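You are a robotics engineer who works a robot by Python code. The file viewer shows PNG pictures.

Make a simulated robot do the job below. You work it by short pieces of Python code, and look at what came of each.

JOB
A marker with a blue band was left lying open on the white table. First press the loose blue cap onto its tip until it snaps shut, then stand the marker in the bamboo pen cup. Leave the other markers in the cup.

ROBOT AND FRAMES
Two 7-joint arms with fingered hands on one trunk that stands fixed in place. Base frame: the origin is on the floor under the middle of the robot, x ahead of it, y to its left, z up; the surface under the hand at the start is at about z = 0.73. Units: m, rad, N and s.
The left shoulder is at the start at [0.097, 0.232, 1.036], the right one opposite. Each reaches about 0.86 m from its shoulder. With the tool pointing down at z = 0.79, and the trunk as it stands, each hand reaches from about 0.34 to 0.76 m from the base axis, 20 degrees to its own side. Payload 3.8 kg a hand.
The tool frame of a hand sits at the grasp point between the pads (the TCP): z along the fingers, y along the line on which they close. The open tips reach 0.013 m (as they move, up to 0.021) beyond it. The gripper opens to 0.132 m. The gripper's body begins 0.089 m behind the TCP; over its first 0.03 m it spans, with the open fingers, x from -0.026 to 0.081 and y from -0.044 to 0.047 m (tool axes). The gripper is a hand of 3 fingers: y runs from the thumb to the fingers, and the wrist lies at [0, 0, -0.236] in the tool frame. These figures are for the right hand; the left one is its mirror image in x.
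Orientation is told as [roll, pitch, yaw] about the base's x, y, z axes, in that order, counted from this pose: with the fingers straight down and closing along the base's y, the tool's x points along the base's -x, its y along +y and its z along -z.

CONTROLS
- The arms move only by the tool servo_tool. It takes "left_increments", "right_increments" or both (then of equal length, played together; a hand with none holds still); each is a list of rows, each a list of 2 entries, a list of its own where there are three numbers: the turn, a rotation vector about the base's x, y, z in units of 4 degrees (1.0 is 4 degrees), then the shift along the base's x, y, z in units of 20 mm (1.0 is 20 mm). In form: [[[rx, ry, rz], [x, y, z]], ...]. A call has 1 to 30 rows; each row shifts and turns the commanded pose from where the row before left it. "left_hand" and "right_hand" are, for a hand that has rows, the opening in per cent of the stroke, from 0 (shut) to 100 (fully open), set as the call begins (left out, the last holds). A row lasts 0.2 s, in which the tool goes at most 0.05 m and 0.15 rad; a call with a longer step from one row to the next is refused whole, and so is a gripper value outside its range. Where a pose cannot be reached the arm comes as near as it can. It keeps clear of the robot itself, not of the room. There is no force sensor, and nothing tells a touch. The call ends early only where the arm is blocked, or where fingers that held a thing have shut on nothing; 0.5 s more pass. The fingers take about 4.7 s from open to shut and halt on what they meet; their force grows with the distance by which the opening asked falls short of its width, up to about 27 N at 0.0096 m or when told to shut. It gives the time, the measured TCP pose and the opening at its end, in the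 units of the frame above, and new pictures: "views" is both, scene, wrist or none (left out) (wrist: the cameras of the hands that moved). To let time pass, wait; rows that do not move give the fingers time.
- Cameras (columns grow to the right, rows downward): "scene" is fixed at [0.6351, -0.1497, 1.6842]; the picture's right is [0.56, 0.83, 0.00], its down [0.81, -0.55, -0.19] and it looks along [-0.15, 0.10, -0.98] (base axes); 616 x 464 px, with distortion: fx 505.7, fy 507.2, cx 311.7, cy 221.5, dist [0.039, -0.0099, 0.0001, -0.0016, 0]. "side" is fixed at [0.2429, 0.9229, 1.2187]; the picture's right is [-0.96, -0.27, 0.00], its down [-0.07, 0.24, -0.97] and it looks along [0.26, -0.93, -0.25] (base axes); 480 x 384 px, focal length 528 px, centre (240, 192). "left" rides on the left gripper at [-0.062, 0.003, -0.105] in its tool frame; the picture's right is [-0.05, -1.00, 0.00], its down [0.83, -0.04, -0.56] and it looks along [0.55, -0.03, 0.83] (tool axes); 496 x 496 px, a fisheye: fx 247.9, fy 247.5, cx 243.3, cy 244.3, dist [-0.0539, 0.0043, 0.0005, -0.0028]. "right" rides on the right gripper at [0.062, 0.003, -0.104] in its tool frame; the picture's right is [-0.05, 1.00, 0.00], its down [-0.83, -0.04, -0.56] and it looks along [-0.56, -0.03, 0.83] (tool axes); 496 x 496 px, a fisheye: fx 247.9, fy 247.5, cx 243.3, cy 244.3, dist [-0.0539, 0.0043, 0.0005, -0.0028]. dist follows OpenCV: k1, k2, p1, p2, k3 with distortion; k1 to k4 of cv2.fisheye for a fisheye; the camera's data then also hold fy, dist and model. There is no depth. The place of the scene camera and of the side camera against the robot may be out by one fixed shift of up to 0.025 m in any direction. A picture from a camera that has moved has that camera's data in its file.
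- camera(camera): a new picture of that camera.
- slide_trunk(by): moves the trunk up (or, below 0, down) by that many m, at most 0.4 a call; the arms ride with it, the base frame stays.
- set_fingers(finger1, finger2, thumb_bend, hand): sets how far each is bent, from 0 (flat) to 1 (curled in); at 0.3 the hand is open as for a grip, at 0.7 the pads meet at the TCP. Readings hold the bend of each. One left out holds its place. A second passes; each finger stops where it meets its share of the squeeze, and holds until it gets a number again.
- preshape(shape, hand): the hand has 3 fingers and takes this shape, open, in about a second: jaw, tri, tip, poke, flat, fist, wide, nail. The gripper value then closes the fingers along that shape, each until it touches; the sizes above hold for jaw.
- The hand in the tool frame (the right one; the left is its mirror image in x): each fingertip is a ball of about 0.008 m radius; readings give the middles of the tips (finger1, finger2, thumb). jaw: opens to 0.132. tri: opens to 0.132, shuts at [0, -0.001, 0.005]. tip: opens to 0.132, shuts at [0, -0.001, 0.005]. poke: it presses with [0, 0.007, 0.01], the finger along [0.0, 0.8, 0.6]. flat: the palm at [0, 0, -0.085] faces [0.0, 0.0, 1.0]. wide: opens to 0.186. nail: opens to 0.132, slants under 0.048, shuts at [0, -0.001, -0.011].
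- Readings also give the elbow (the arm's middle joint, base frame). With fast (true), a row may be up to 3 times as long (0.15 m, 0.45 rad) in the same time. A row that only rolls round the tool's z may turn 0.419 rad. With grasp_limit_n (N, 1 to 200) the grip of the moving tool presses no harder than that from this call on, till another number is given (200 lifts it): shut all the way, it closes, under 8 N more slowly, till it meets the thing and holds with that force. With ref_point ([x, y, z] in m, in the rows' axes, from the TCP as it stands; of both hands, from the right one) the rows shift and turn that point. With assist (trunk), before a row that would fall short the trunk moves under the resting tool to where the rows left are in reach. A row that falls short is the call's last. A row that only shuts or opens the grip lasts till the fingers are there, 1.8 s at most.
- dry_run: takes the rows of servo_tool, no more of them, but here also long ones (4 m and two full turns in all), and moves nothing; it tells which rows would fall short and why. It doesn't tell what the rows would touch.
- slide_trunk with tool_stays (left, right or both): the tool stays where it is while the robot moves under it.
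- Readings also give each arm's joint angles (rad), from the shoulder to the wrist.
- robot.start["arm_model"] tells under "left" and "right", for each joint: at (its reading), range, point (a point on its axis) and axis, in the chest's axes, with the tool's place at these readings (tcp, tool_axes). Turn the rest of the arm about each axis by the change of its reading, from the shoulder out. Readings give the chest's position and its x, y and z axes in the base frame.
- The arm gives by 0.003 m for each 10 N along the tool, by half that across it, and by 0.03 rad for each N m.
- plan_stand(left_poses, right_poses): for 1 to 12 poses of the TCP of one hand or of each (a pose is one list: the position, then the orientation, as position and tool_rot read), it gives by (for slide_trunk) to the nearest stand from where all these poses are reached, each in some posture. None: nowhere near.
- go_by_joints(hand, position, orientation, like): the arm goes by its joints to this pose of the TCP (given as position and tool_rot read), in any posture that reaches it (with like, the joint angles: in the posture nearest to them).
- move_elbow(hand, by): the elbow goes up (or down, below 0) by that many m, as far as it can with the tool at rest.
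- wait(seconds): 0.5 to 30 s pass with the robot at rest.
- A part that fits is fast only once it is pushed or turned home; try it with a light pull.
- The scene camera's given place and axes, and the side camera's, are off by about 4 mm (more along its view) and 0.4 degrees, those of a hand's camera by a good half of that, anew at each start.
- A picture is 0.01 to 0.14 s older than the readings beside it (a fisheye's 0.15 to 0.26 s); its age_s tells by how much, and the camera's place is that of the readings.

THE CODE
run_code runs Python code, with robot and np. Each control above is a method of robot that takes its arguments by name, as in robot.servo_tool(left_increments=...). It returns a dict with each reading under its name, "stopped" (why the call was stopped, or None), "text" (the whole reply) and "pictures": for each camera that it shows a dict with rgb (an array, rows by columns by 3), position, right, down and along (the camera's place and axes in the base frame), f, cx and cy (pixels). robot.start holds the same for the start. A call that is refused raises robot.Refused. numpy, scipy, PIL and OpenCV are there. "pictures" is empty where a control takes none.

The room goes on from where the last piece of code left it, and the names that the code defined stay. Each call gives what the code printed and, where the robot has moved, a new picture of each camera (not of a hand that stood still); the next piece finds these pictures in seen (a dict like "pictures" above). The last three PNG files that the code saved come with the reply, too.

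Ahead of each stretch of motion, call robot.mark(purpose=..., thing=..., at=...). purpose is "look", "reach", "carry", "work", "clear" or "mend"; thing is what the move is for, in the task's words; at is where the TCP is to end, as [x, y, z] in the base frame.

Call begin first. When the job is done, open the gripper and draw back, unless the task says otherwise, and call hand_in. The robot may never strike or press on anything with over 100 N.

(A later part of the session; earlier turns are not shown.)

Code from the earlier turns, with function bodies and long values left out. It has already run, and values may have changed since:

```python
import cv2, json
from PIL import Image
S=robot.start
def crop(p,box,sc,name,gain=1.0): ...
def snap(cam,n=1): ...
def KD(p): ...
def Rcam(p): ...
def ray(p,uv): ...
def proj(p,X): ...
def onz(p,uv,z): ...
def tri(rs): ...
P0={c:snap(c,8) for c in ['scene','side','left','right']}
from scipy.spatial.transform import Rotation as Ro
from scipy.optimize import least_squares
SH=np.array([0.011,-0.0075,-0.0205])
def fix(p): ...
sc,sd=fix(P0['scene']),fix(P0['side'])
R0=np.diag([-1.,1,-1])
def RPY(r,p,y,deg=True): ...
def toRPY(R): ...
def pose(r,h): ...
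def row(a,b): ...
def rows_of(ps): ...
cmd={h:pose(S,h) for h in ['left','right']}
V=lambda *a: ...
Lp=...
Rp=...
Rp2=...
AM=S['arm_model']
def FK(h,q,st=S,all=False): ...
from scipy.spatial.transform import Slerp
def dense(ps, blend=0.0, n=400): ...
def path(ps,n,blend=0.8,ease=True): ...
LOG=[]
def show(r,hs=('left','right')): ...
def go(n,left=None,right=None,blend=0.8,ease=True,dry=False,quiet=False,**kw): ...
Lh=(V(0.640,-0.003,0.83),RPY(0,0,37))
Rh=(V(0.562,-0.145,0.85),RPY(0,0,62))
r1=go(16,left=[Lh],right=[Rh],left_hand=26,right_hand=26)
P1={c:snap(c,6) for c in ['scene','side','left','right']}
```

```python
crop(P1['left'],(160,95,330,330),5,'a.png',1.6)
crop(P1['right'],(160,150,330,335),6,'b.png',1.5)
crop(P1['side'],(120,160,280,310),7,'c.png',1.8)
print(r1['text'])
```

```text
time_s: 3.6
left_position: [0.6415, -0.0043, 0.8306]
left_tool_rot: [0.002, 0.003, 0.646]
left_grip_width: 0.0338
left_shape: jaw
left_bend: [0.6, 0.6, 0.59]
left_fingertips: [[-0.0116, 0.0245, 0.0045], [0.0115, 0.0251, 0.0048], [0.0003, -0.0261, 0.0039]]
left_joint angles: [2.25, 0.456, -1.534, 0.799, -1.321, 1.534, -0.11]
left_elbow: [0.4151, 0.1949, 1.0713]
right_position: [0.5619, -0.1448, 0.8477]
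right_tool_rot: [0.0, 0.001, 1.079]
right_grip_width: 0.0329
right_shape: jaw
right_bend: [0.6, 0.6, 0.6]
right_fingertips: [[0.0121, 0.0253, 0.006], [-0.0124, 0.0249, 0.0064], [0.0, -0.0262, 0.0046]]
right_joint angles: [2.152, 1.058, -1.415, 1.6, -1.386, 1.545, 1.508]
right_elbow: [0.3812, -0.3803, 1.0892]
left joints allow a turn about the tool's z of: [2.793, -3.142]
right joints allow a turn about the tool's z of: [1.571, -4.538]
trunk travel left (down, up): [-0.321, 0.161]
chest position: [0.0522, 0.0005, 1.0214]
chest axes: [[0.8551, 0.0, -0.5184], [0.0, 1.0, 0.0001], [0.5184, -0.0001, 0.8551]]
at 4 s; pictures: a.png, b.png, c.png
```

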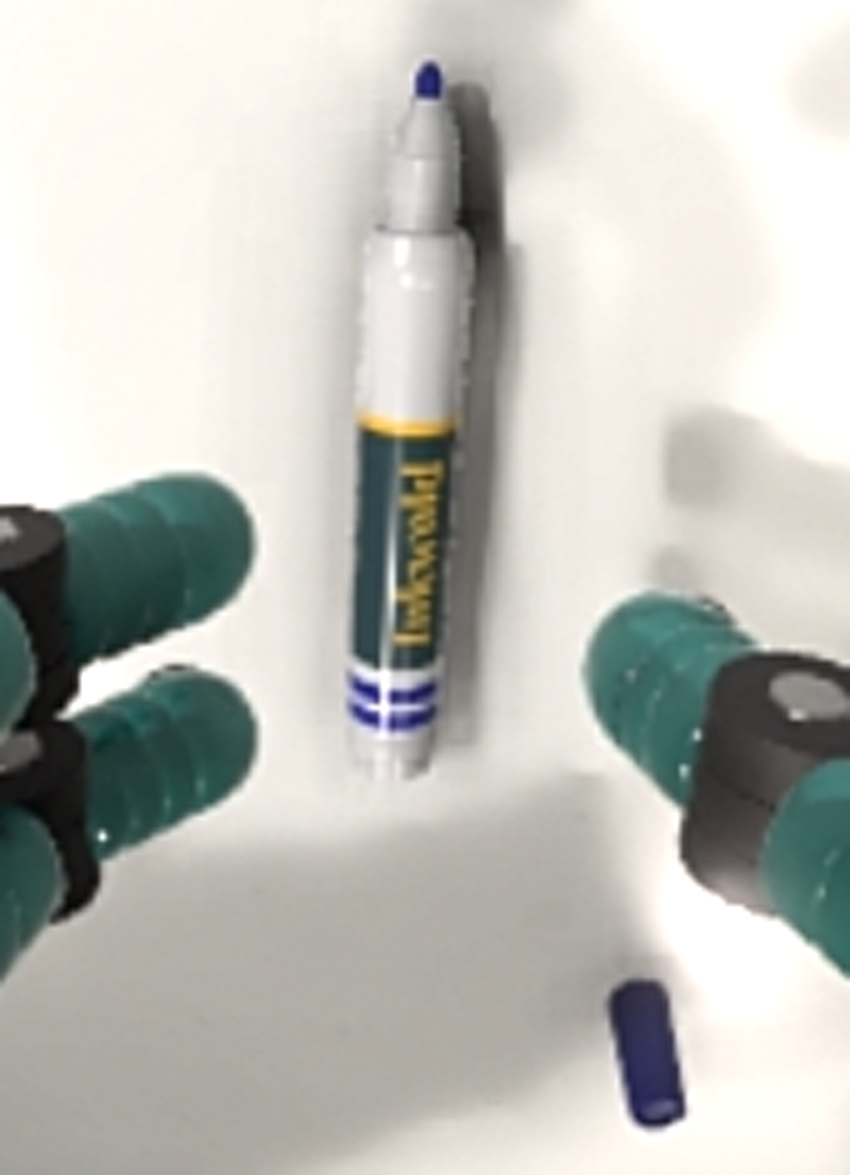

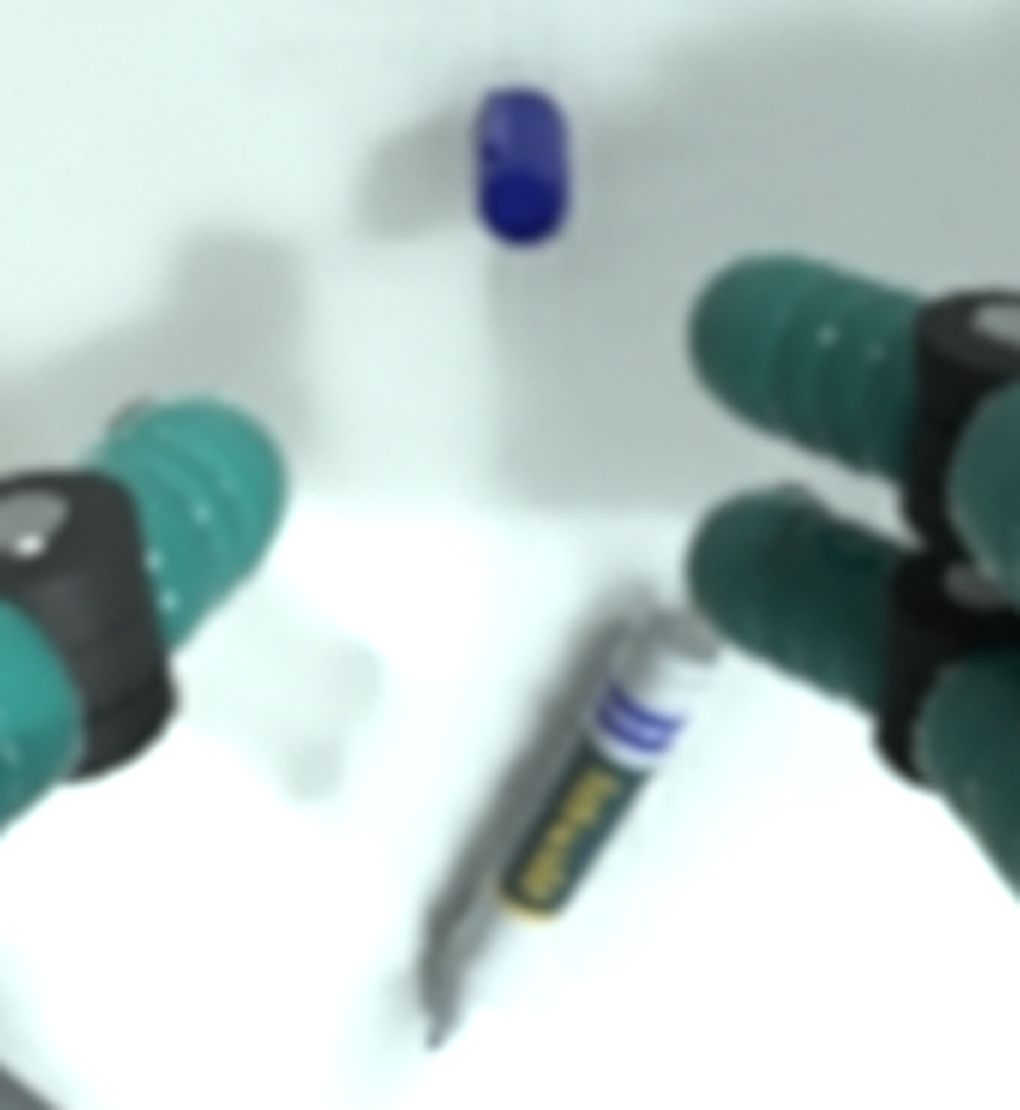

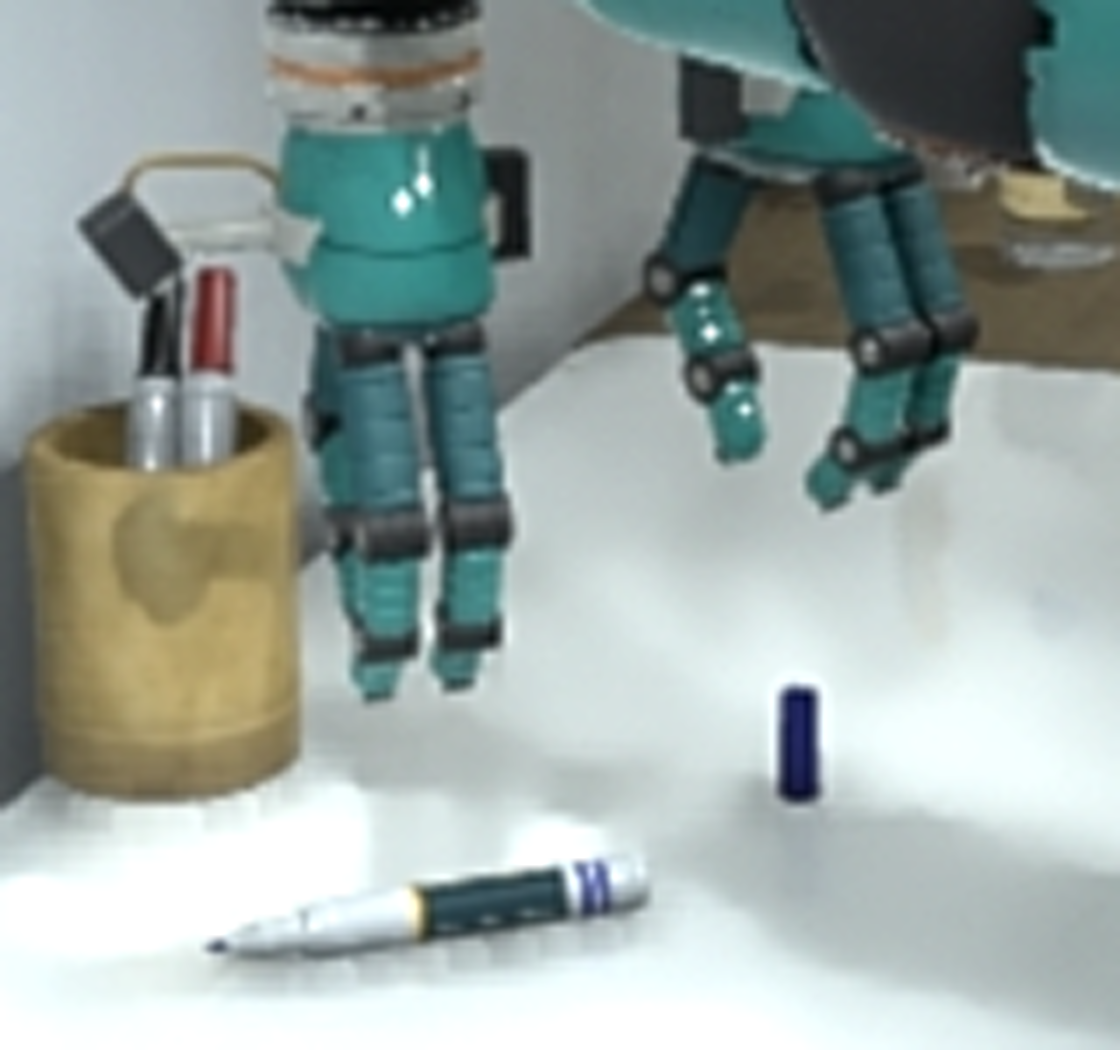

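```python
for h in ['left','right']:
    for st,Pp in ((S,P0),(r1,P1)):
        p,R=pose(st,h); print(h,R.T@(Pp[h]['position']-p),(R.T@Rcam(Pp[h])).T.ravel())
rr=robot.camera(camera='left'); print(rr.keys()); print(rr['text'])
def sphere_outline(p,c,r,n=60):
    d=c-p['position'];D=np.linalg.norm(d);d/=D
    a=np.cross(d,[0.3,0.5,0.8]);a/=np.linalg.norm(a);b=np.cross(d,a)
    t=np.linspace(0,2*np.pi,n); rr=r*np.sqrt(1-r*r/D/D)
    return proj(p,c-d*r*r/D+rr*(np.outer(np.cos(t),a)+np.outer(np.sin(t),b)))
def overlay(p,box,sc,name,curves=[],pts=[],gain=1.4):
    x0,y0,x1,y1=box
    c=np.clip(p['rgb'][y0:y1,x0:x1].astype(float)*gain,0,255).astype(np.uint8)
    c=np.ascontiguousarray(cv2.resize(c,None,fx=sc,fy=sc,interpolation=cv2.INTER_CUBIC))
    T=lambda uv:((np.array(uv)-[x0,y0]+.5)*sc-.5)
    for cu in curves: cv2.polylines(c,[np.round(T(cu)*16).astype(np.int32)],False,(255,0,0),1,cv2.LINE_AA,4)
    for q in pts: cv2.drawMarker(c,tuple(int(round(v)) for v in T(q)),(255,0,255),cv2.MARKER_CROSS,9,1)
    if name: Image.fromarray(c).save(name)
    return c
for h,nm,box in (('left','a.png',(165,180,325,270)),('right','b.png',(165,180,325,275))):
    p,R=pose(r1,h)
    overlay(P1[h],box,7,nm,[sphere_outline(P1[h],p+R@np.array(t),r) for t,r in zip(r1[h+'_fingertips'],(.008,.008,.009))])
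```

```text
left [-0.0633  0.0023 -0.1045] [-0.0512 -0.9987 -0.0004  0.8307 -0.0424 -0.5552  0.5544 -0.0288  0.8317]
left [-0.0628  0.0041 -0.1055] [-0.0536 -0.9986 -0.0005  0.8305 -0.0443 -0.5553  0.5544 -0.0302  0.8317]
right [ 0.061  0.003 -0.103] [-0.0529  0.9986 -0.0033 -0.8298 -0.0458 -0.5562 -0.5556 -0.0267  0.831 ]
right [ 0.0605  0.0019 -0.1053] [-0.0529  0.9986 -0.0005 -0.83   -0.0442 -0.556  -0.5553 -0.029   0.8312]
dict_keys(['stopped', 'text', 'taken', 'pictures'])
taken
at 4 s; pictures: a.png, b.png
```

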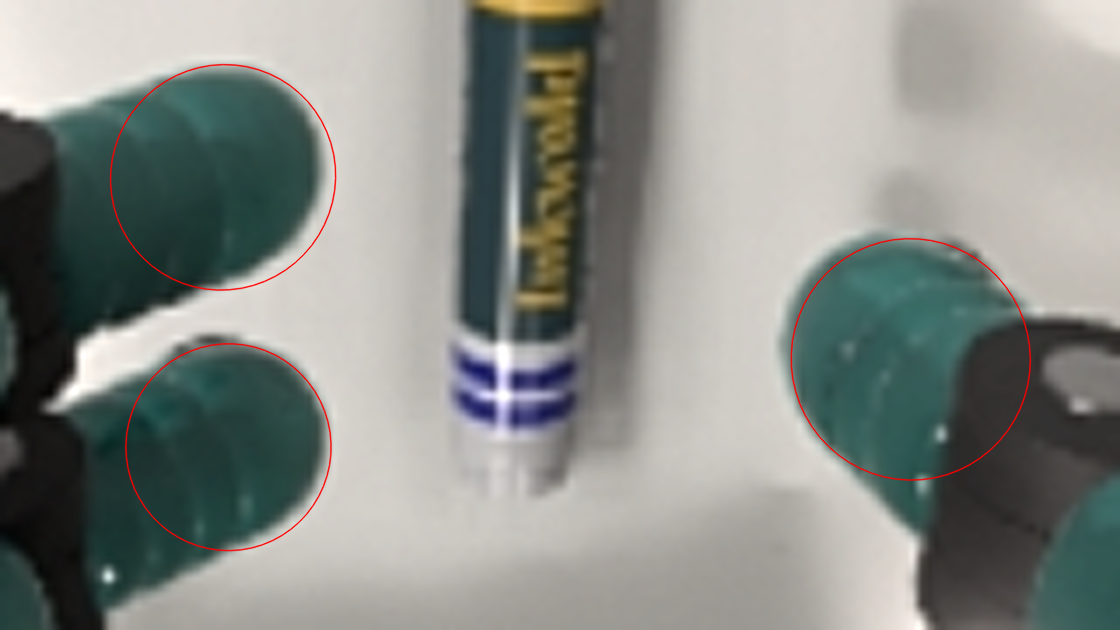

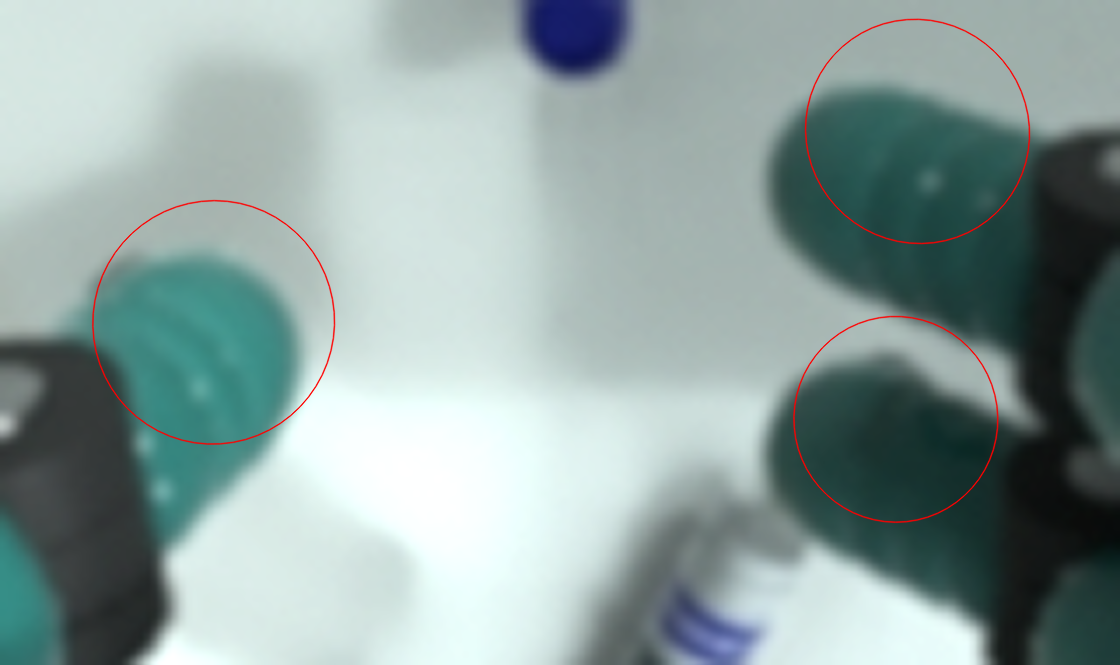

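```python
from scipy.ndimage import map_coordinates, gaussian_filter1d
MT={'left':V(-0.0623,0.003,-0.105),'right':V(0.0616,0.0028,-0.104)}
MR={h:Ro.from_matrix([pose(st,h)[1].T@Rcam(Pp[h]) for st,Pp in ((S,P0),(r1,P1))]).mean().as_matrix() for h in MT}
def toolpose(p,h):
    R=Rcam(p)@MR[h].T; return np.array(p['position'])-R@MT[h],R
def radial_edges(p,c,angs,r0,r1_,ch=0):
    im=p['rgbf'][...,ch]; out=[]
    for a in np.radians(angs):
        rs=np.arange(r0,r1_,0.1); xs=c[0]+rs*np.cos(a); ys=c[1]+rs*np.sin(a)
        v=map_coordinates(im,[ys,xs],order=1); g=gaussian_filter1d(v,7,order=1,mode='nearest'); i=np.argmax(g); out.append((xs[i],ys[i]))
    return np.array(out)
def blob(p,c,w,kind='blue'):
    x0,y0=int(c[0])-w,int(c[1])-w; im=p['rgbf'][y0:y0+2*w+1,x0:x0+2*w+1]
    bl=im[...,2]-im[...,1]; bl=bl-np.median(bl); m=cv2.dilate((bl>0.3*bl.max()).astype(np.uint8),np.ones((3,3),np.uint8))>0
    g=im[...,1]; bg=np.median(g[~m]); fg=np.percentile(g[m],10)
    wt=np.clip(((bg-g)/(bg-fg)-0.25)/0.5,0,1)*m
    yy,xx=np.mgrid[0:2*w+1,0:2*w+1]; return V(x0+(wt*xx).sum()/wt.sum(),y0+(wt*yy).sum()/wt.sum())
FE={('left',0):radial_edges(P1['left'],(195,204),np.arange(-90,61,10),10,21),('left',1):radial_edges(P1['left'],(196,243),np.arange(-70,61,10),10,20),('left',2):radial_edges(P1['left'],(293,230),np.arange(140,261,10),10,22),
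('right',0):radial_edges(P1['right'],(290,206),np.arange(130,271,10),10,21),('right',1):radial_edges(P1['right'],(288,245),np.arange(170,241,10),10,20),('right',2):radial_edges(P1['right'],(191,232),np.arange(-90,31,10),10,22)}
capobs=[('scene',P0['scene'],blob(P0['scene'],(293,272),10)),('side',P0['side'],blob(P0['side'],(234,266),14)),('left',P0['left'],blob(P0['left'],(383,89),12)),('right',P0['right'],blob(P0['right'],(332,154),13)),('left',P1['left'],blob(P1['left'],(289,305),19)),('right',P1['right'],blob(P1['right'],(247,177),20))]
nibobs=[('scene',P0['scene'],V(409.7,276.8)),('side',P0['side'],V(150.5,294.6)),('left',P0['left'],V(306.4,18.5)),('left',P1['left'],blob(P1['left'],(245,111),6)),('right',P1['right'],V(232,322.7))]
bandobs=[('scene',P0['scene'],V(351.3,256.7)),('side',P0['side'],V(204.7,286.1)),('left',P0['left'],V(337.6,61.4)),('right',P0['right'],V(376.8,175.2)),('left',P1['left'],V(238.3,236.3)),('right',P1['right'],V(265.4,270.8))]
yelobs=[('scene',P0['scene'],V(379.9,266.3)),('side',P0['side'],V(179.3,290)),('left',P0['left'],V(323.3,39.5)),('left',P1['left'],V(240.9,180.3)),('right',P1['right'],V(246.7,302.6))]
for o in capobs+nibobs: print(o[0],o[2])
def corr(p,name,x):
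    q=dict(p); R=Rcam(p); i={'left':0,'right':6,'scene':12,'side':18}[name]
    q['position']=np.array(p['position'])+R@x[i:i+3]+(x[24:27] if i>=12 else 0)
    R=R@Ro.from_rotvec(x[i+3:i+6]).as_matrix(); q['right'],q['down'],q['along']=R.T; return q
TIPS={h:np.array(r1[h+'_fingertips']) for h in MT}
fingobs=[(h,P1[h],(TIPS[h][i]+V(np.sign(TIPS[h][i][0])*0.012*(i<2),TIPS[h][i][1],0.005 if i<2 else 0.004))/2,i,E) for (h,i),E in FE.items()]
def res(x):
    r=[]; cap,nib,band,yel=x[27:39].reshape(4,3); ax=(nib-band)/np.linalg.norm(nib-band)
    for X,ob in ((cap,capobs),(nib,nibobs)):
        for n,p,uv in ob: r+=list((proj(corr(p,n,x),X)[0]-uv)/0.5)
    for X,ob in ((band,bandobs),(yel,yelobs)):
        for n,p,uv in ob:
            q=corr(p,n,x); d=q['position']-X; d-=ax*(d@ax); r+=list((proj(q,X+0.0088*d/np.linalg.norm(d))[0]-uv)/0.5)
    r+=list(np.cross(yel-band,ax)/0.0002)+[(nib[2]-band[2])/0.0003]
    for h,p,t,i,E in fingobs:
        q=corr(p,h,x); tp,R=toolpose(p,h); c=tp+R@t
        for uv in E:
            o,d=ray(q,uv); r.append((np.linalg.norm(np.cross(c-o,d))-x[39+(i==2)])/0.0008)
    r+=list(x[:24]/np.r_[[.002]*3,[.004]*3,[.002]*3,[.004]*3,[.003]*3,[.006]*3,[.003]*3,[.006]*3])+list(x[24:27]/0.015)+list((x[39:41]-[.008,.0085])/.0005)
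    return np.array(r)
x0=np.r_[np.zeros(24),SH,0.562,-0.14,0.746,0.686,0.032,0.737,0.596,-0.035,0.737,0.64,-0.003,0.737,.008,.0085]
sol=least_squares(res,x0,x_scale=0.001); X=sol.x
print(X[:24].reshape(4,6),X[24:27],X[27:39].reshape(4,3),X[39:],sep='\n'); print(np.round(sol.fun[:44],1))
print('sd',np.sqrt(np.diag(np.linalg.inv(sol.jac.T@sol.jac)))[27:39])
for h in MT: print(h,toolpose(P1[h],h)[0],np.degrees(toRPY(toolpose(P1[h],h)[1])))
```

```text
scene [293.1161 273.1533]
side [233.6971 266.1336]
left [382.591   89.5619]
right [332.0099 154.1794]
left [288.8542 304.7724]
right [246.5222 177.8079]
scene [409.7 276.8]
side [150.5 294.6]
left [306.4  18.5]
left [245.6639 111.2162]
right [232.  322.7]
[[-0.0003  0.0008 -0.003   0.0024 -0.0008  0.0011]
 [ 0.0014 -0.0018 -0.0031 -0.0016  0.0022 -0.001 ]
 [ 0.0002  0.0006  0.0016 -0.0016 -0.0003  0.0022]
 [ 0.0001 -0.0007  0.      0.0043  0.0001 -0.0008]]
[ 0.0087 -0.005  -0.023 ]
[[ 0.5613 -0.1389  0.7475]
 [ 0.6846  0.0311  0.7395]
 [ 0.5957 -0.0348  0.7395]
 [ 0.6388 -0.0027  0.7396]]
[0.0075 0.0087]
[ 0.5 -0.3 -0.  -0.4  0.3 -0.4  0.5  0.5  0.  -0.2  0.2 -0.7 -0.7 -0.1
  0.  -0.   0.6  0.2  0.1 -0.5  1.4  1.2  0.4  0.1  0.1  0.1  0.2 -0.1
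 -0.6 -0.1 -0.8  0.4 -0.2  0.4 -0.2  0.4 -0.1  0.2 -0.9 -0.   0.5 -0.
 -0.8 -1.2]
sd [0.0004 0.0005 0.0009 0.0005 0.0005 0.0008 0.0005 0.0005 0.0007 0.0004
 0.0004 0.0008]
left [ 0.6412 -0.0032  0.8311] [ 0.1104  0.1747 37.0816]
right [ 0.5633 -0.1443  0.849 ] [-0.0814  0.0686 61.8211]
at 4 s; pictures: none, as the robot has not moved
```

```python
def rectify(p,o,ax,s0,s1,w,step=0.0001):
    # picture resampled on the plane through the axis that faces the camera; rows: lateral, cols: along axis
    d=p['position']-o; d-=ax*(d@ax); d/=np.linalg.norm(d); l=np.cross(d,ax)
    ss=np.arange(s0,s1,step); ws=np.arange(-w,w,step)
    G=o+ss[None,:,None]*ax+ws[:,None,None]*l
    uv=proj(p,G.reshape(-1,3)).reshape(len(ws),len(ss),2).astype(np.float32)
    return cv2.remap(p['rgbf'].astype(np.float32),uv[...,0],uv[...,1],cv2.INTER_CUBIC),ss,ws,l
def rect_png(items,name,gain=1.4):
    outs=[]
    for im,ss,ws,l in items:
        c=np.ascontiguousarray(np.clip(im*gain,0,255).astype(np.uint8)); st=ss[1]-ss[0]
        for s in np.arange(np.ceil(ss[0]*200)/200,ss[-1],0.005):
            i=int(round((s-ss[0])/st)); cv2.line(c,(i,0),(i,10),(255,0,0),1); cv2.putText(c,'%d'%round(s*1e3),(i-10,24),0,0.4,(255,0,0))
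        j=len(ws)//2
        for i in range(0,c.shape[1],20): cv2.line(c,(i,j),(i+4,j),(255,0,0),1)
        outs.append(c)
    Image.fromarray(np.vstack(outs)).save(name)
cap,nib,band,yel=X[27:39].reshape(4,3); ax=(nib-band)/np.linalg.norm(nib-band)
rect_png([rectify(corr(p,n,X),yel,ax,-0.075,0.068,0.014) for n,p in (('left',P1['left']),('right',P1['right']),('side',P0['side']))],'a.png')
rect_png([rectify(corr(p,n,X),cap,V(0,0,1),-0.04,0.04,0.014) for n,p in (('left',P1['left']),('right',P1['right']),('side',P0['side']))],'b.png',1.8)
```

```text
at 4 s; pictures: a.png, b.png
```

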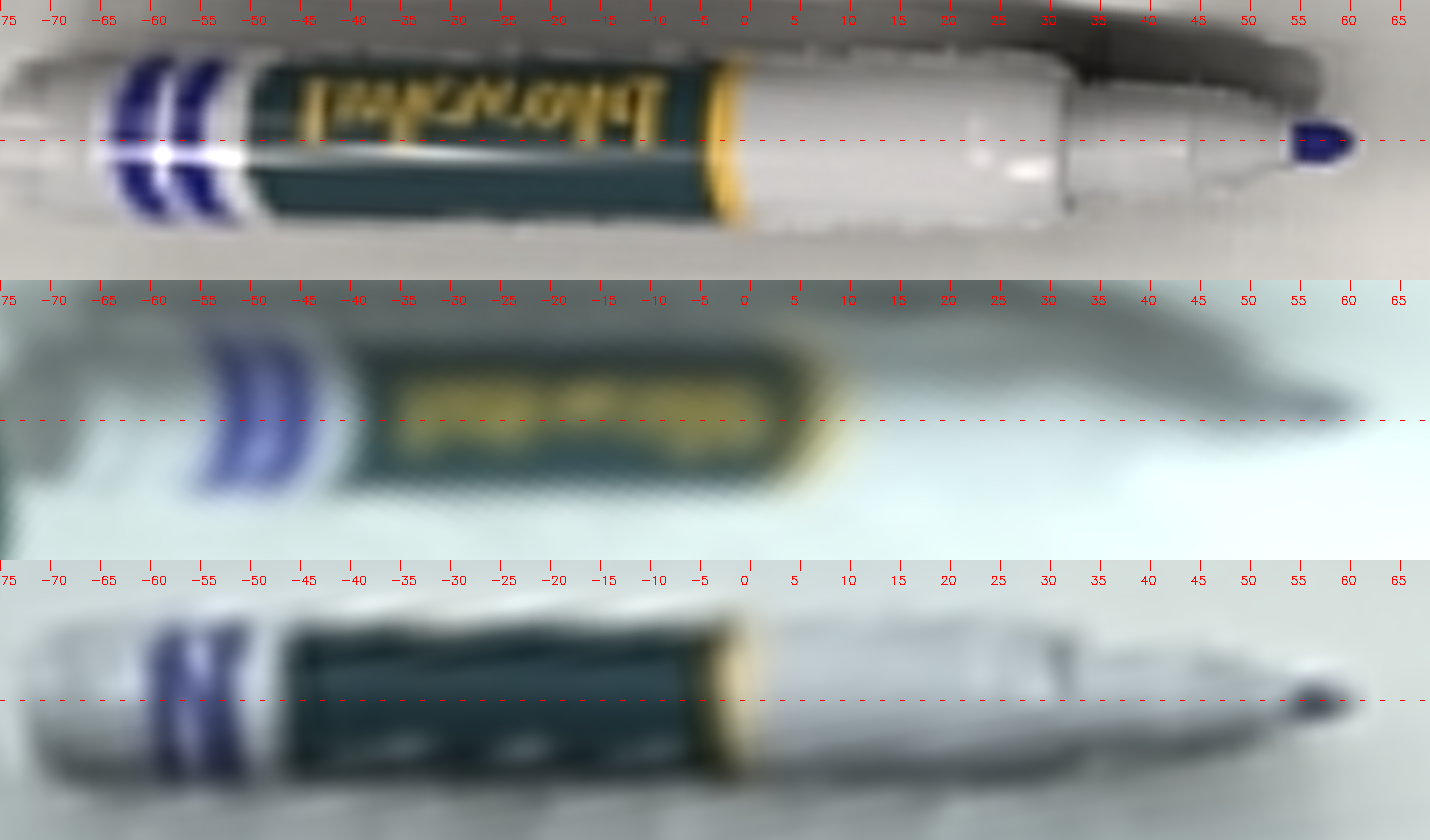

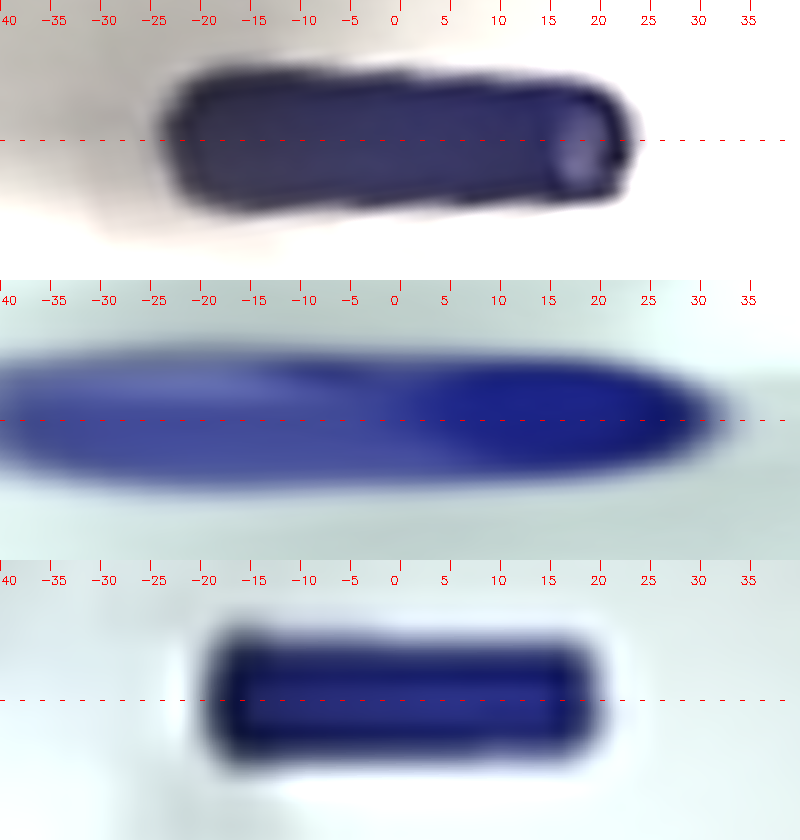

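```python
for h in MT: cmd[h]=toolpose(P1[h],h)
RL=RPY(0,0,36.55); RR=RPY(0,0,62)
Lg=(V(yel[0],yel[1],0.7465),RL)
Rg=(V(cap[0],cap[1],0.7545)-0.003*RR[:,1],RR)
print(Lg[0],Rg[0])
robot.mark(purpose='reach',thing='marker with a blue band and the loose blue cap',at=[float(v) for v in Lg[0]])
r2=go(8,left=[(Lg[0]+V(0,0,0.04),RL),Lg],right=[(Rg[0]+V(0,0,0.045),RR),Rg],left_hand=20,right_hand=14,blend=0.4)
P2={c:snap(c,6) for c in ['scene','side','left','right']}
for h in MT: print(h,toolpose(P2[h],h)[0],np.degrees(toRPY(toolpose(P2[h],h)[1])))
crop(P2['left'],(150,60,340,320),4,'a.png',1.4)
crop(P2['right'],(180,170,310,280),8,'b.png',1.5)
crop(P2['side'],(135,230,275,310),8,'c.png',1.8)
```

```text
[ 0.6388 -0.0027  0.7465] [ 0.564  -0.1403  0.7545]
t 5.5 stopped None
left [ 0.6392 -0.0037  0.7455] err mm [ 0.4 -1.  -1. ] rot err deg [-0.23 -0.17 -0.05] w 0.0254 bend [0.62, 0.62, 0.62]
   tips [[-0.0125, 0.0208, 0.0053], [0.0122, 0.0209, 0.005], [-0.0003, -0.0215, 0.0044]] q [2.124, 0.442, -1.569, 0.848, -1.384, 1.395, -0.087]
right [ 0.563  -0.1404  0.7544] err mm [-1.  -0.1 -0.1] rot err deg [-0.08 -0.02  0.28] w 0.0184 bend [0.65, 0.65, 0.64]
   tips [[0.0115, 0.0174, 0.0062], [-0.0117, 0.0175, 0.0056], [-0.0001, -0.0179, 0.0044]] q [2.002, 1.005, -1.464, 1.604, -1.51, 1.396, 1.524]
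left [ 0.6375 -0.0031  0.745 ] [-0.2774  0.0186 36.4003]
right [ 0.5631 -0.1403  0.755 ] [-0.0187  0.0729 62.3479]
at 6 s; pictures: scene, right, left, side, a.png, b.png, c.png
```

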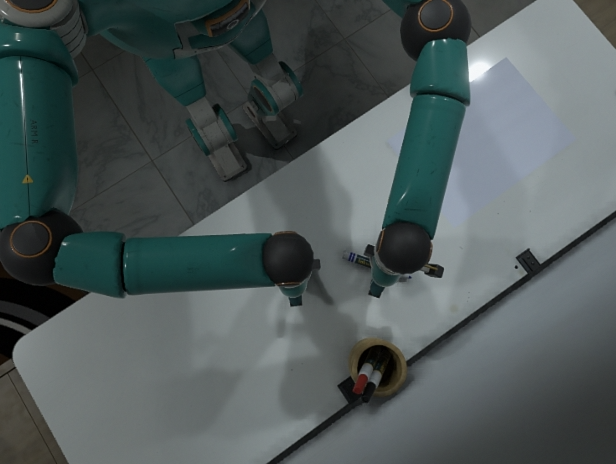

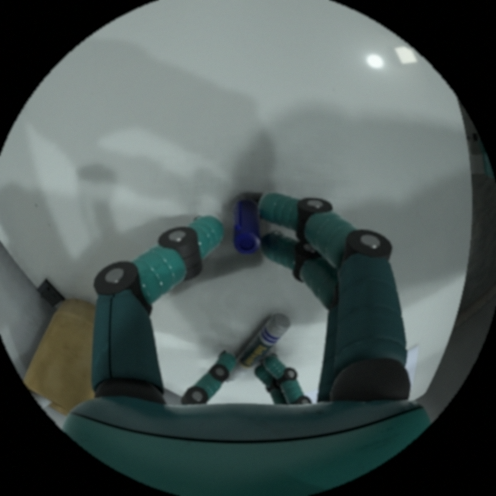

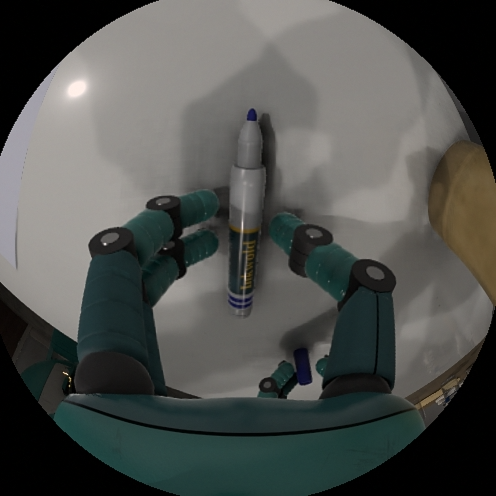

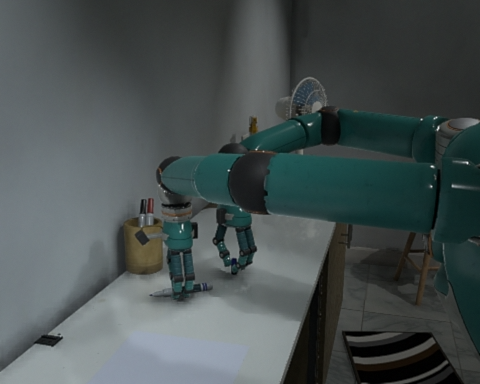

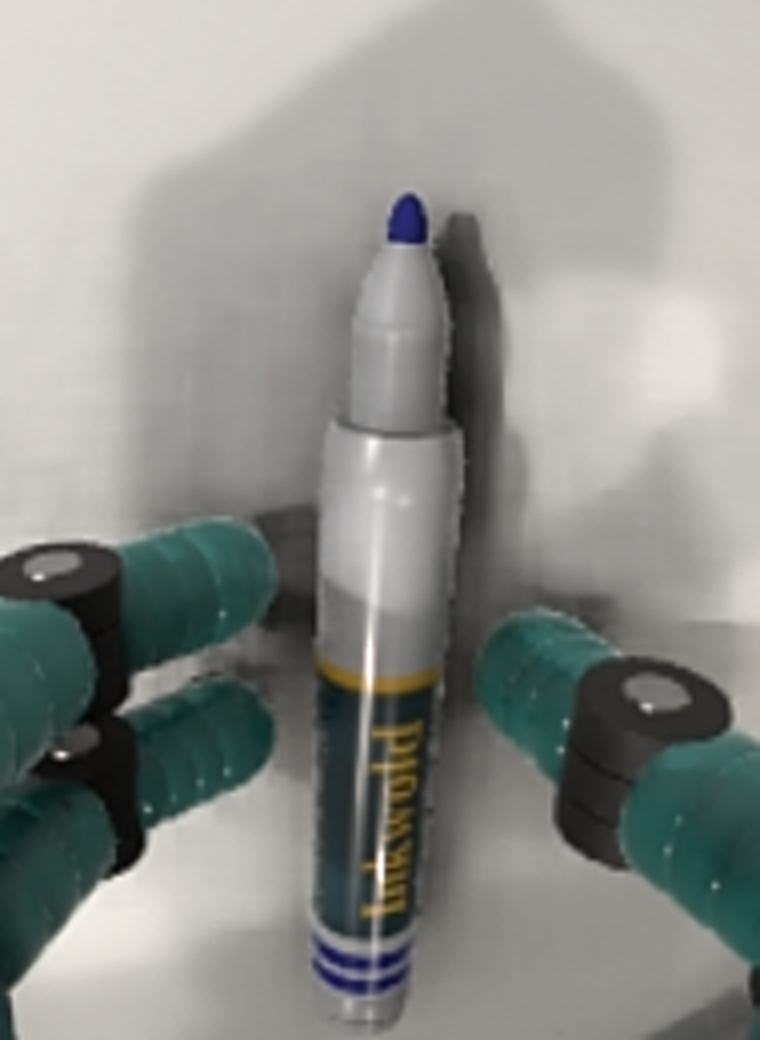

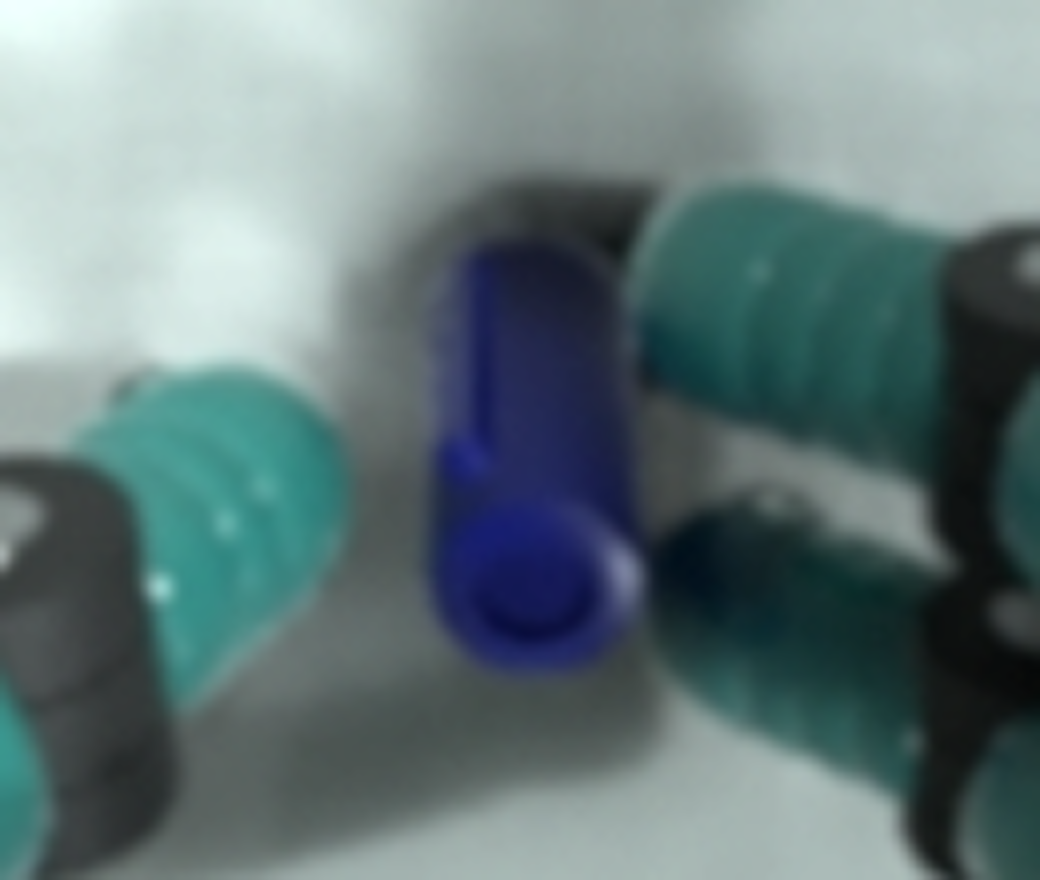

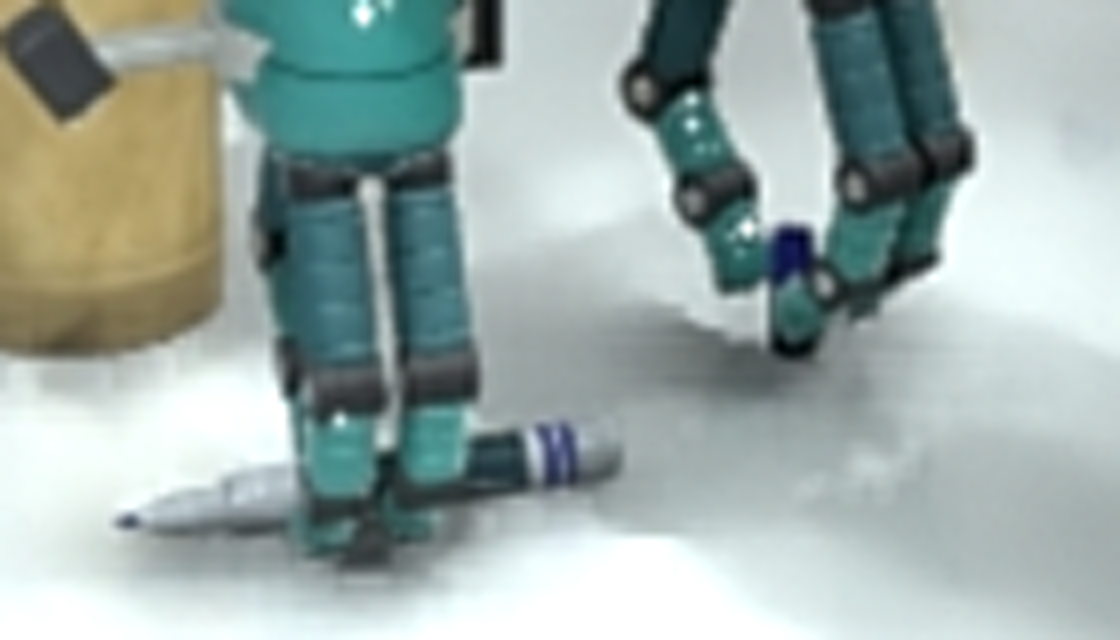

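```python
nibobs.append(('left',P2['left'],blob(P2['left'],(251,115),9)))
yelobs.append(('left',P2['left'],V(244.3,230.7))); bandobs.append(('left',P2['left'],V(240.0,302.5)))
FE2={('left',0):radial_edges(P2['left'],(203,204),np.arange(-90,-9,10),10,21),('left',2):radial_edges(P2['left'],(285,229),np.arange(140,231,10),10,20),
('right',0):radial_edges(P2['right'],(274,207),np.arange(230,281,10),10,21),('right',2):radial_edges(P2['right'],(207,232),np.arange(-90,1,10),10,22)}
fingobs+=[(h,P2[h],V(np.sign(r2[h+'_fingertips'][i][0])*0.012*(i<2),r2[h+'_fingertips'][i][1],(r2[h+'_fingertips'][i][2]+(0.005 if i<2 else .004))/2),i,E) for (h,i),E in FE2.items()]
def res(x):
    r=[]; cap,nib,band,yel=x[27:39].reshape(4,3); ax=(nib-band)/np.linalg.norm(nib-band)
    r+=list((proj(corr(P2['right'],'right',x),cap+V(0,0,0.0175))[0]-V(246.5,242.0))/0.7)
    for X_,ob in ((cap,capobs),(nib,nibobs)):
        for n,p,uv in ob: r+=list((proj(corr(p,n,x),X_)[0]-uv)/0.5)
    for X_,ob in ((band,bandobs),(yel,yelobs)):
        for n,p,uv in ob:
            q=corr(p,n,x); d=q['position']-X_; d-=ax*(d@ax); r+=list((proj(q,X_+0.0084*d/np.linalg.norm(d))[0]-uv)/0.5)
    r+=list(np.cross(yel-band,ax)/0.0002)+[(nib[2]-band[2])/0.0003,(cap[2]-0.0175-band[2]+0.0084)/0.0005]
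    for h,p,t,i,E in fingobs:
        q=corr(p,h,x); tp,R=toolpose(p,h); c=tp+R@t
        for uv in E:
            o,d=ray(q,uv); r.append((np.linalg.norm(np.cross(c-o,d))-x[39+(i==2)])/0.0008)
    r+=list(x[:24]/np.r_[[.002]*3,[.004]*3,[.002]*3,[.004]*3,[.003]*3,[.006]*3,[.003]*3,[.006]*3])+list(x[24:27]/0.015)+list((x[39:41]-[.008,.0085])/.0005)
    return np.array(r)
sol=least_squares(res,X,x_scale=0.001); X=sol.x
print(X[:24].reshape(4,6),X[24:27],X[27:39].reshape(4,3),X[39:],sep='\n'); print(np.round(sol.fun[:58],1))
cap,nib,band,yel=X[27:39].reshape(4,3); ax=(nib-band)/np.linalg.norm(nib-band)
for h,pts in (('left',[yel,nib,band]),('right',[cap])):
    tp,R=toolpose(P2[h],h); print(h,[R.T@(a-tp) for a in pts])
def circle(p,c,ax,r,n=48):
    a=np.cross(ax,[0.3,0.5,0.8]);a/=np.linalg.norm(a);b=np.cross(ax,a);t=np.linspace(0,2*np.pi,n)
    return proj(p,c+r*(np.outer(np.cos(t),a)+np.outer(np.sin(t),b)))
Z=V(0,0,1)
def tipsout(q,pp,st,h):
    tp,R=toolpose(pp[h],h); return [sphere_outline(q,tp+R@np.array(t),r) for t,r in zip(st[h+'_fingertips'],(X[39],X[39],X[40]))]
q=corr(P2['right'],'right',X); overlay(q,(180,180,300,275),8,'a.png',[circle(q,cap+Z*.0175,Z,.006),circle(q,cap-Z*.0175,Z,.0072)]+tipsout(q,P2,r2,'right'))
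q=corr(P2['left'],'left',X); overlay(q,(260,335,340,400),12,'b.png',[circle(q,cap+Z*.0175,Z,.006),circle(q,cap-Z*.0175,Z,.0072)]+tipsout(q,P2,r2,'right'),gain=2)
q=corr(P2['right'],'right',X); overlay(q,(195,305,305,405),9,'c.png',[circle(q,yel,ax,.0084),circle(q,band,ax,.0084)]+tipsout(q,P2,r2,'left'),gain=1.8)
```

```text
[[-0.0004  0.0005 -0.0041 -0.0003 -0.0019  0.0019]
 [ 0.0017 -0.001  -0.0037  0.0039  0.0012 -0.0009]
 [-0.0002  0.0008  0.0012 -0.0024 -0.0015  0.0039]
 [-0.0001 -0.0004 -0.0004  0.0036  0.0007 -0.0014]]
[ 0.0083 -0.0036 -0.0219]
[[ 0.5603 -0.1395  0.747 ]
 [ 0.6844  0.0308  0.7383]
 [ 0.5955 -0.0347  0.7382]
 [ 0.6386 -0.0028  0.7384]]
[0.0073 0.0086]
[-0.7  1.6  0.1 -0.4  0.4 -0.8  0.4  0.1 -0.5  1.2 -0.3 -0.7  1.3 -2.2
 -0.9 -0.1  0.2 -0.   0.6  0.5  0.8  1.2  1.6  1.  -0.4 -1.1  0.8  0.2
 -0.3  0.4 -0.4 -0.2 -1.4  0.7 -0.5 -1.7  0.3 -0.4 -0.2  1.9 -0.1  0.4
 -0.3  0.3 -1.2  0.1  1.  -0.4 -0.3 -2.  -0.1  0.  -0.4  0.5 -0.5  0.3
 -0.6  0.5]
left [array([-0.0011, -0.0004,  0.0066]), array([-0.0579, -0.0005,  0.0067]), array([ 0.0526, -0.0005,  0.0068])]
right [array([0.0006, 0.0028, 0.008 ])]
at 6 s; pictures: a.png, b.png, c.png
```

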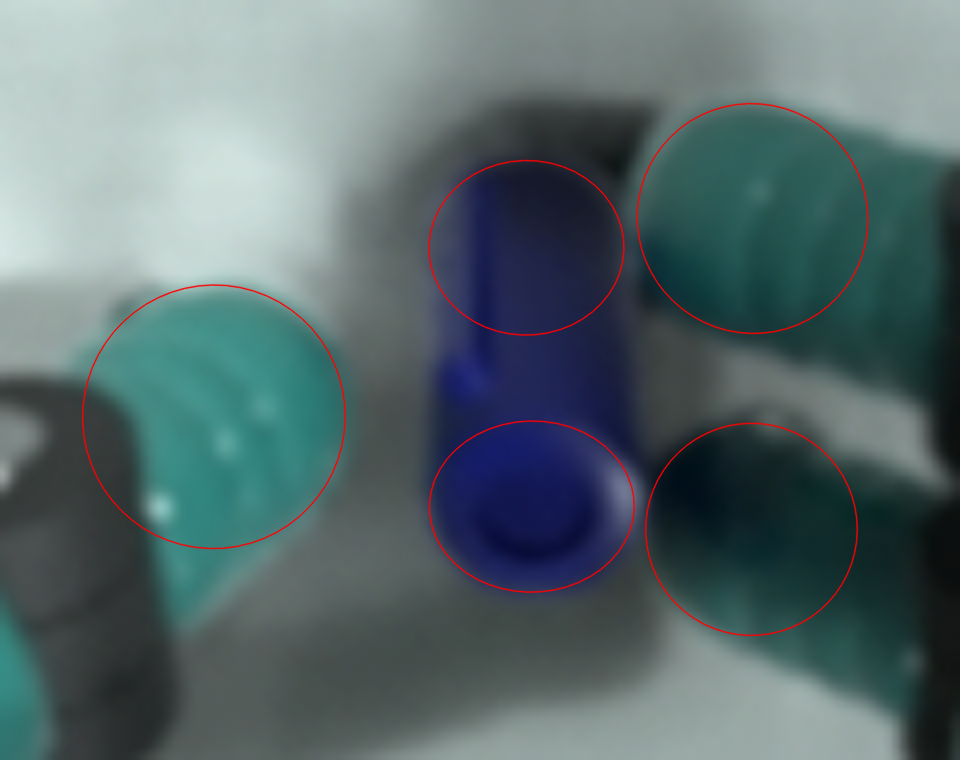

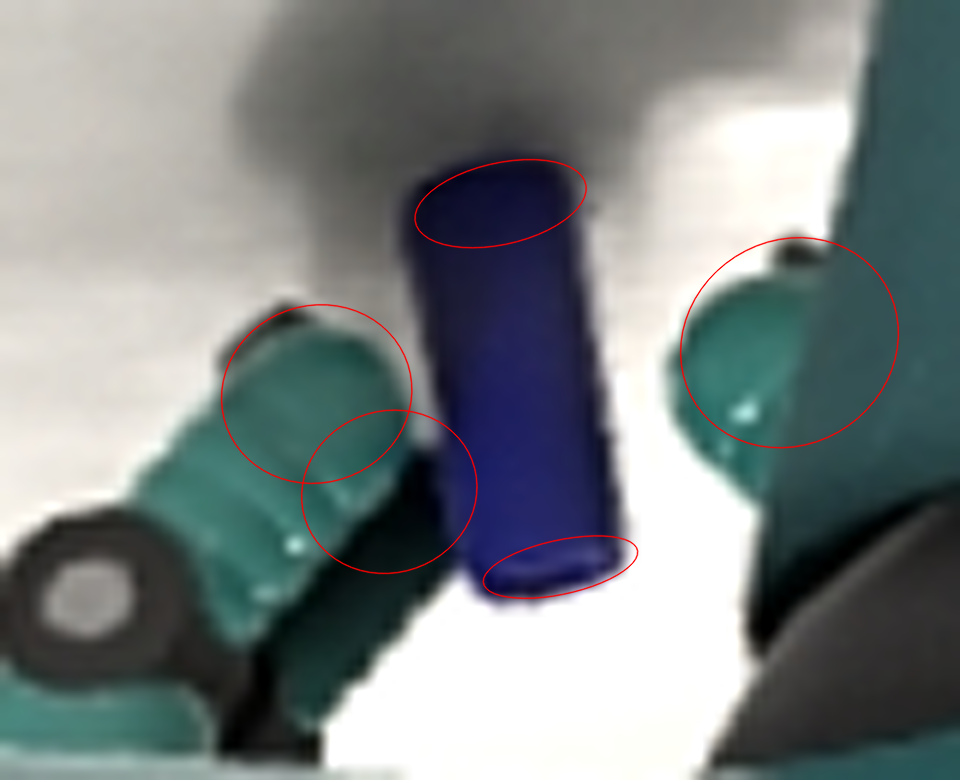

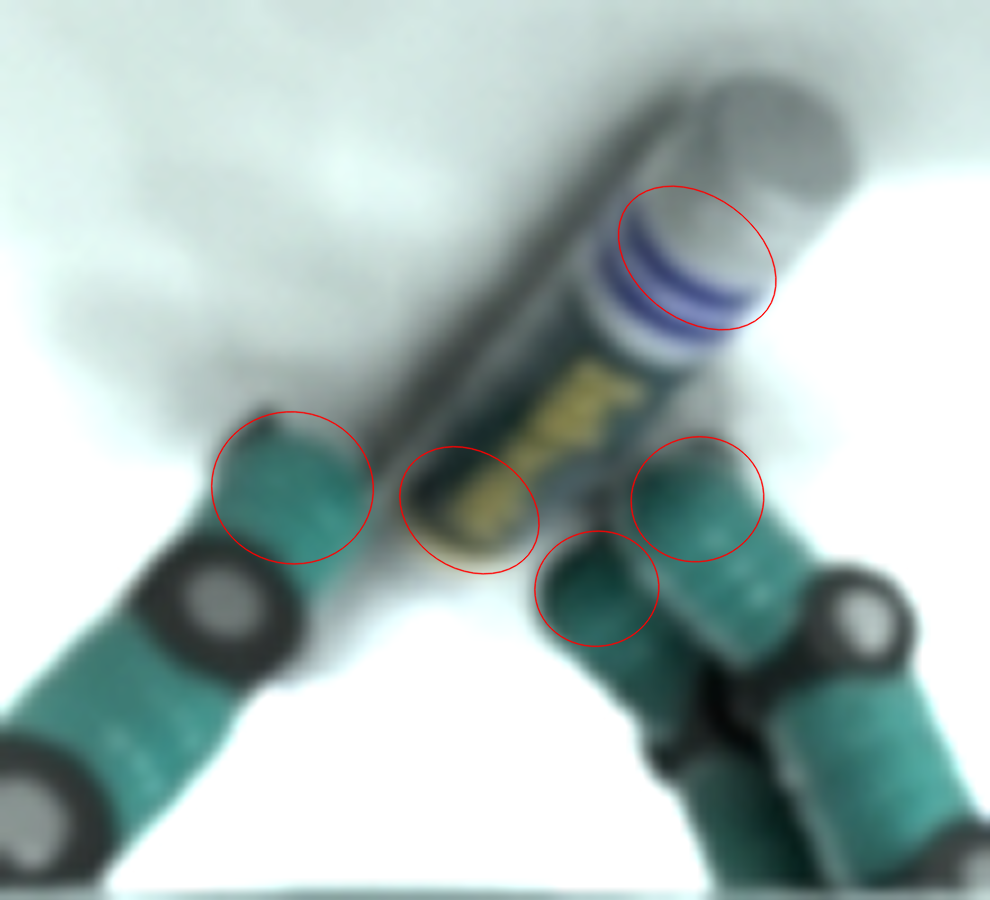

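```python
for h in MT: cmd[h]=toolpose(P2[h],h)
def tp_now(h):
    p=robot.camera(camera=h)['pictures'][h]; return toolpose(p,h)
Lg2=(cmd['left'][0]+V(0,0,-0.0035)-0.0004*RL[:,1],cmd['left'][1]); Rg2=(cmd['right'][0]+V(0,0,-0.0028),cmd['right'][1])
r3=go(1,left=[Lg2],right=[Rg2],blend=0)
for h in MT: t=tp_now(h); print(h,t[0],(t[0]-cmd[h][0])*1e3,np.degrees(toRPY(t[1])))
r4=go(4,left=[Lg2],right=[Rg2],blend=0,left_hand=0,right_hand=0,grasp_limit_n=7)
P3={c:snap(c,6) for c in ['side','left','right']}
for h in MT: t=toolpose(P3[h],h); print(h,t[0],(t[0]-cmd[h][0])*1e3,np.degrees(toRPY(t[1])))
q=corr(P3['right'],'right',X); overlay(q,(180,180,300,275),8,'a.png',[circle(q,cap+Z*.0175,Z,.006),circle(q,cap-Z*.0175,Z,.0072)]+tipsout(q,P3,r4,'right'))
q=corr(P3['left'],'left',X); overlay(q,(260,335,340,400),12,'b.png',[circle(q,cap+Z*.0175,Z,.006),circle(q,cap-Z*.0175,Z,.0072)],gain=2)
q=corr(P3['right'],'right',X); overlay(q,(195,305,305,405),9,'c.png',[circle(q,yel,ax,.0084),circle(q,band,ax,.0084)],gain=1.8)
```

```text
t 6.0 stopped None
left [ 0.6393 -0.0044  0.7441] err mm [ 1.6 -1.   2.6] rot err deg [ 0.07 -0.11  0.1 ] w 0.0259 bend [0.62, 0.62, 0.62]
   tips [[-0.0125, 0.0208, 0.0053], [0.0122, 0.0209, 0.005], [-0.0003, -0.0215, 0.0044]] q [2.122, 0.435, -1.569, 0.836, -1.384, 1.393, -0.093]
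right [ 0.562  -0.1415  0.7527] err mm [-1.1 -1.2  0.5] rot err deg [ 0.05 -0.07 -0.07] w 0.0184 bend [0.65, 0.65, 0.64]
   tips [[0.0115, 0.0174, 0.0062], [-0.0117, 0.0175, 0.0056], [-0.0001, -0.0179, 0.0044]] q [1.998, 1.004, -1.466, 1.604, -1.513, 1.391, 1.524]
left [ 0.6382 -0.0031  0.7444] [0.4538 0.3261 2.8262] [-0.1518 -0.0425 36.4562]
right [ 0.5618 -0.1401  0.7542] [-1.3212  0.1524  1.9782] [-0.1161  0.0978 62.3013]
t 7.8 stopped None
left [ 0.6397 -0.0048  0.7437] err mm [ 2.  -1.4  2.2] rot err deg [ 0.01 -0.23  0.04] w 0.0143 bend [0.66, 0.66, 0.66]
   tips [[-0.0125, 0.0148, 0.0047], [0.0127, 0.015, 0.0049], [0.0002, -0.0157, 0.0039]] q [2.122, 0.436, -1.569, 0.838, -1.384, 1.391, -0.093]
right [ 0.5605 -0.1407  0.7505] err mm [-2.6 -0.4 -1.7] rot err deg [ 0.05 -0.07 -0.07] w 0.0048 bend [0.7, 0.69, 0.68]
   tips [[0.0113, 0.0083, 0.004], [-0.0119, 0.0094, 0.0045], [-0.0002, -0.0118, 0.0042]] q [1.998, 1.004, -1.466, 1.606, -1.513, 1.391, 1.525]
left [ 0.6386 -0.0036  0.7439] [ 0.8751 -0.1379  2.3327] [-0.27   -0.0429 36.4446]
right [ 0.5631 -0.1408  0.7513] [ 0.0052 -0.4906 -0.9657] [-0.1421  0.1401 62.3874]
at 8 s; pictures: scene, right, left, side, a.png, b.png, c.png
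```

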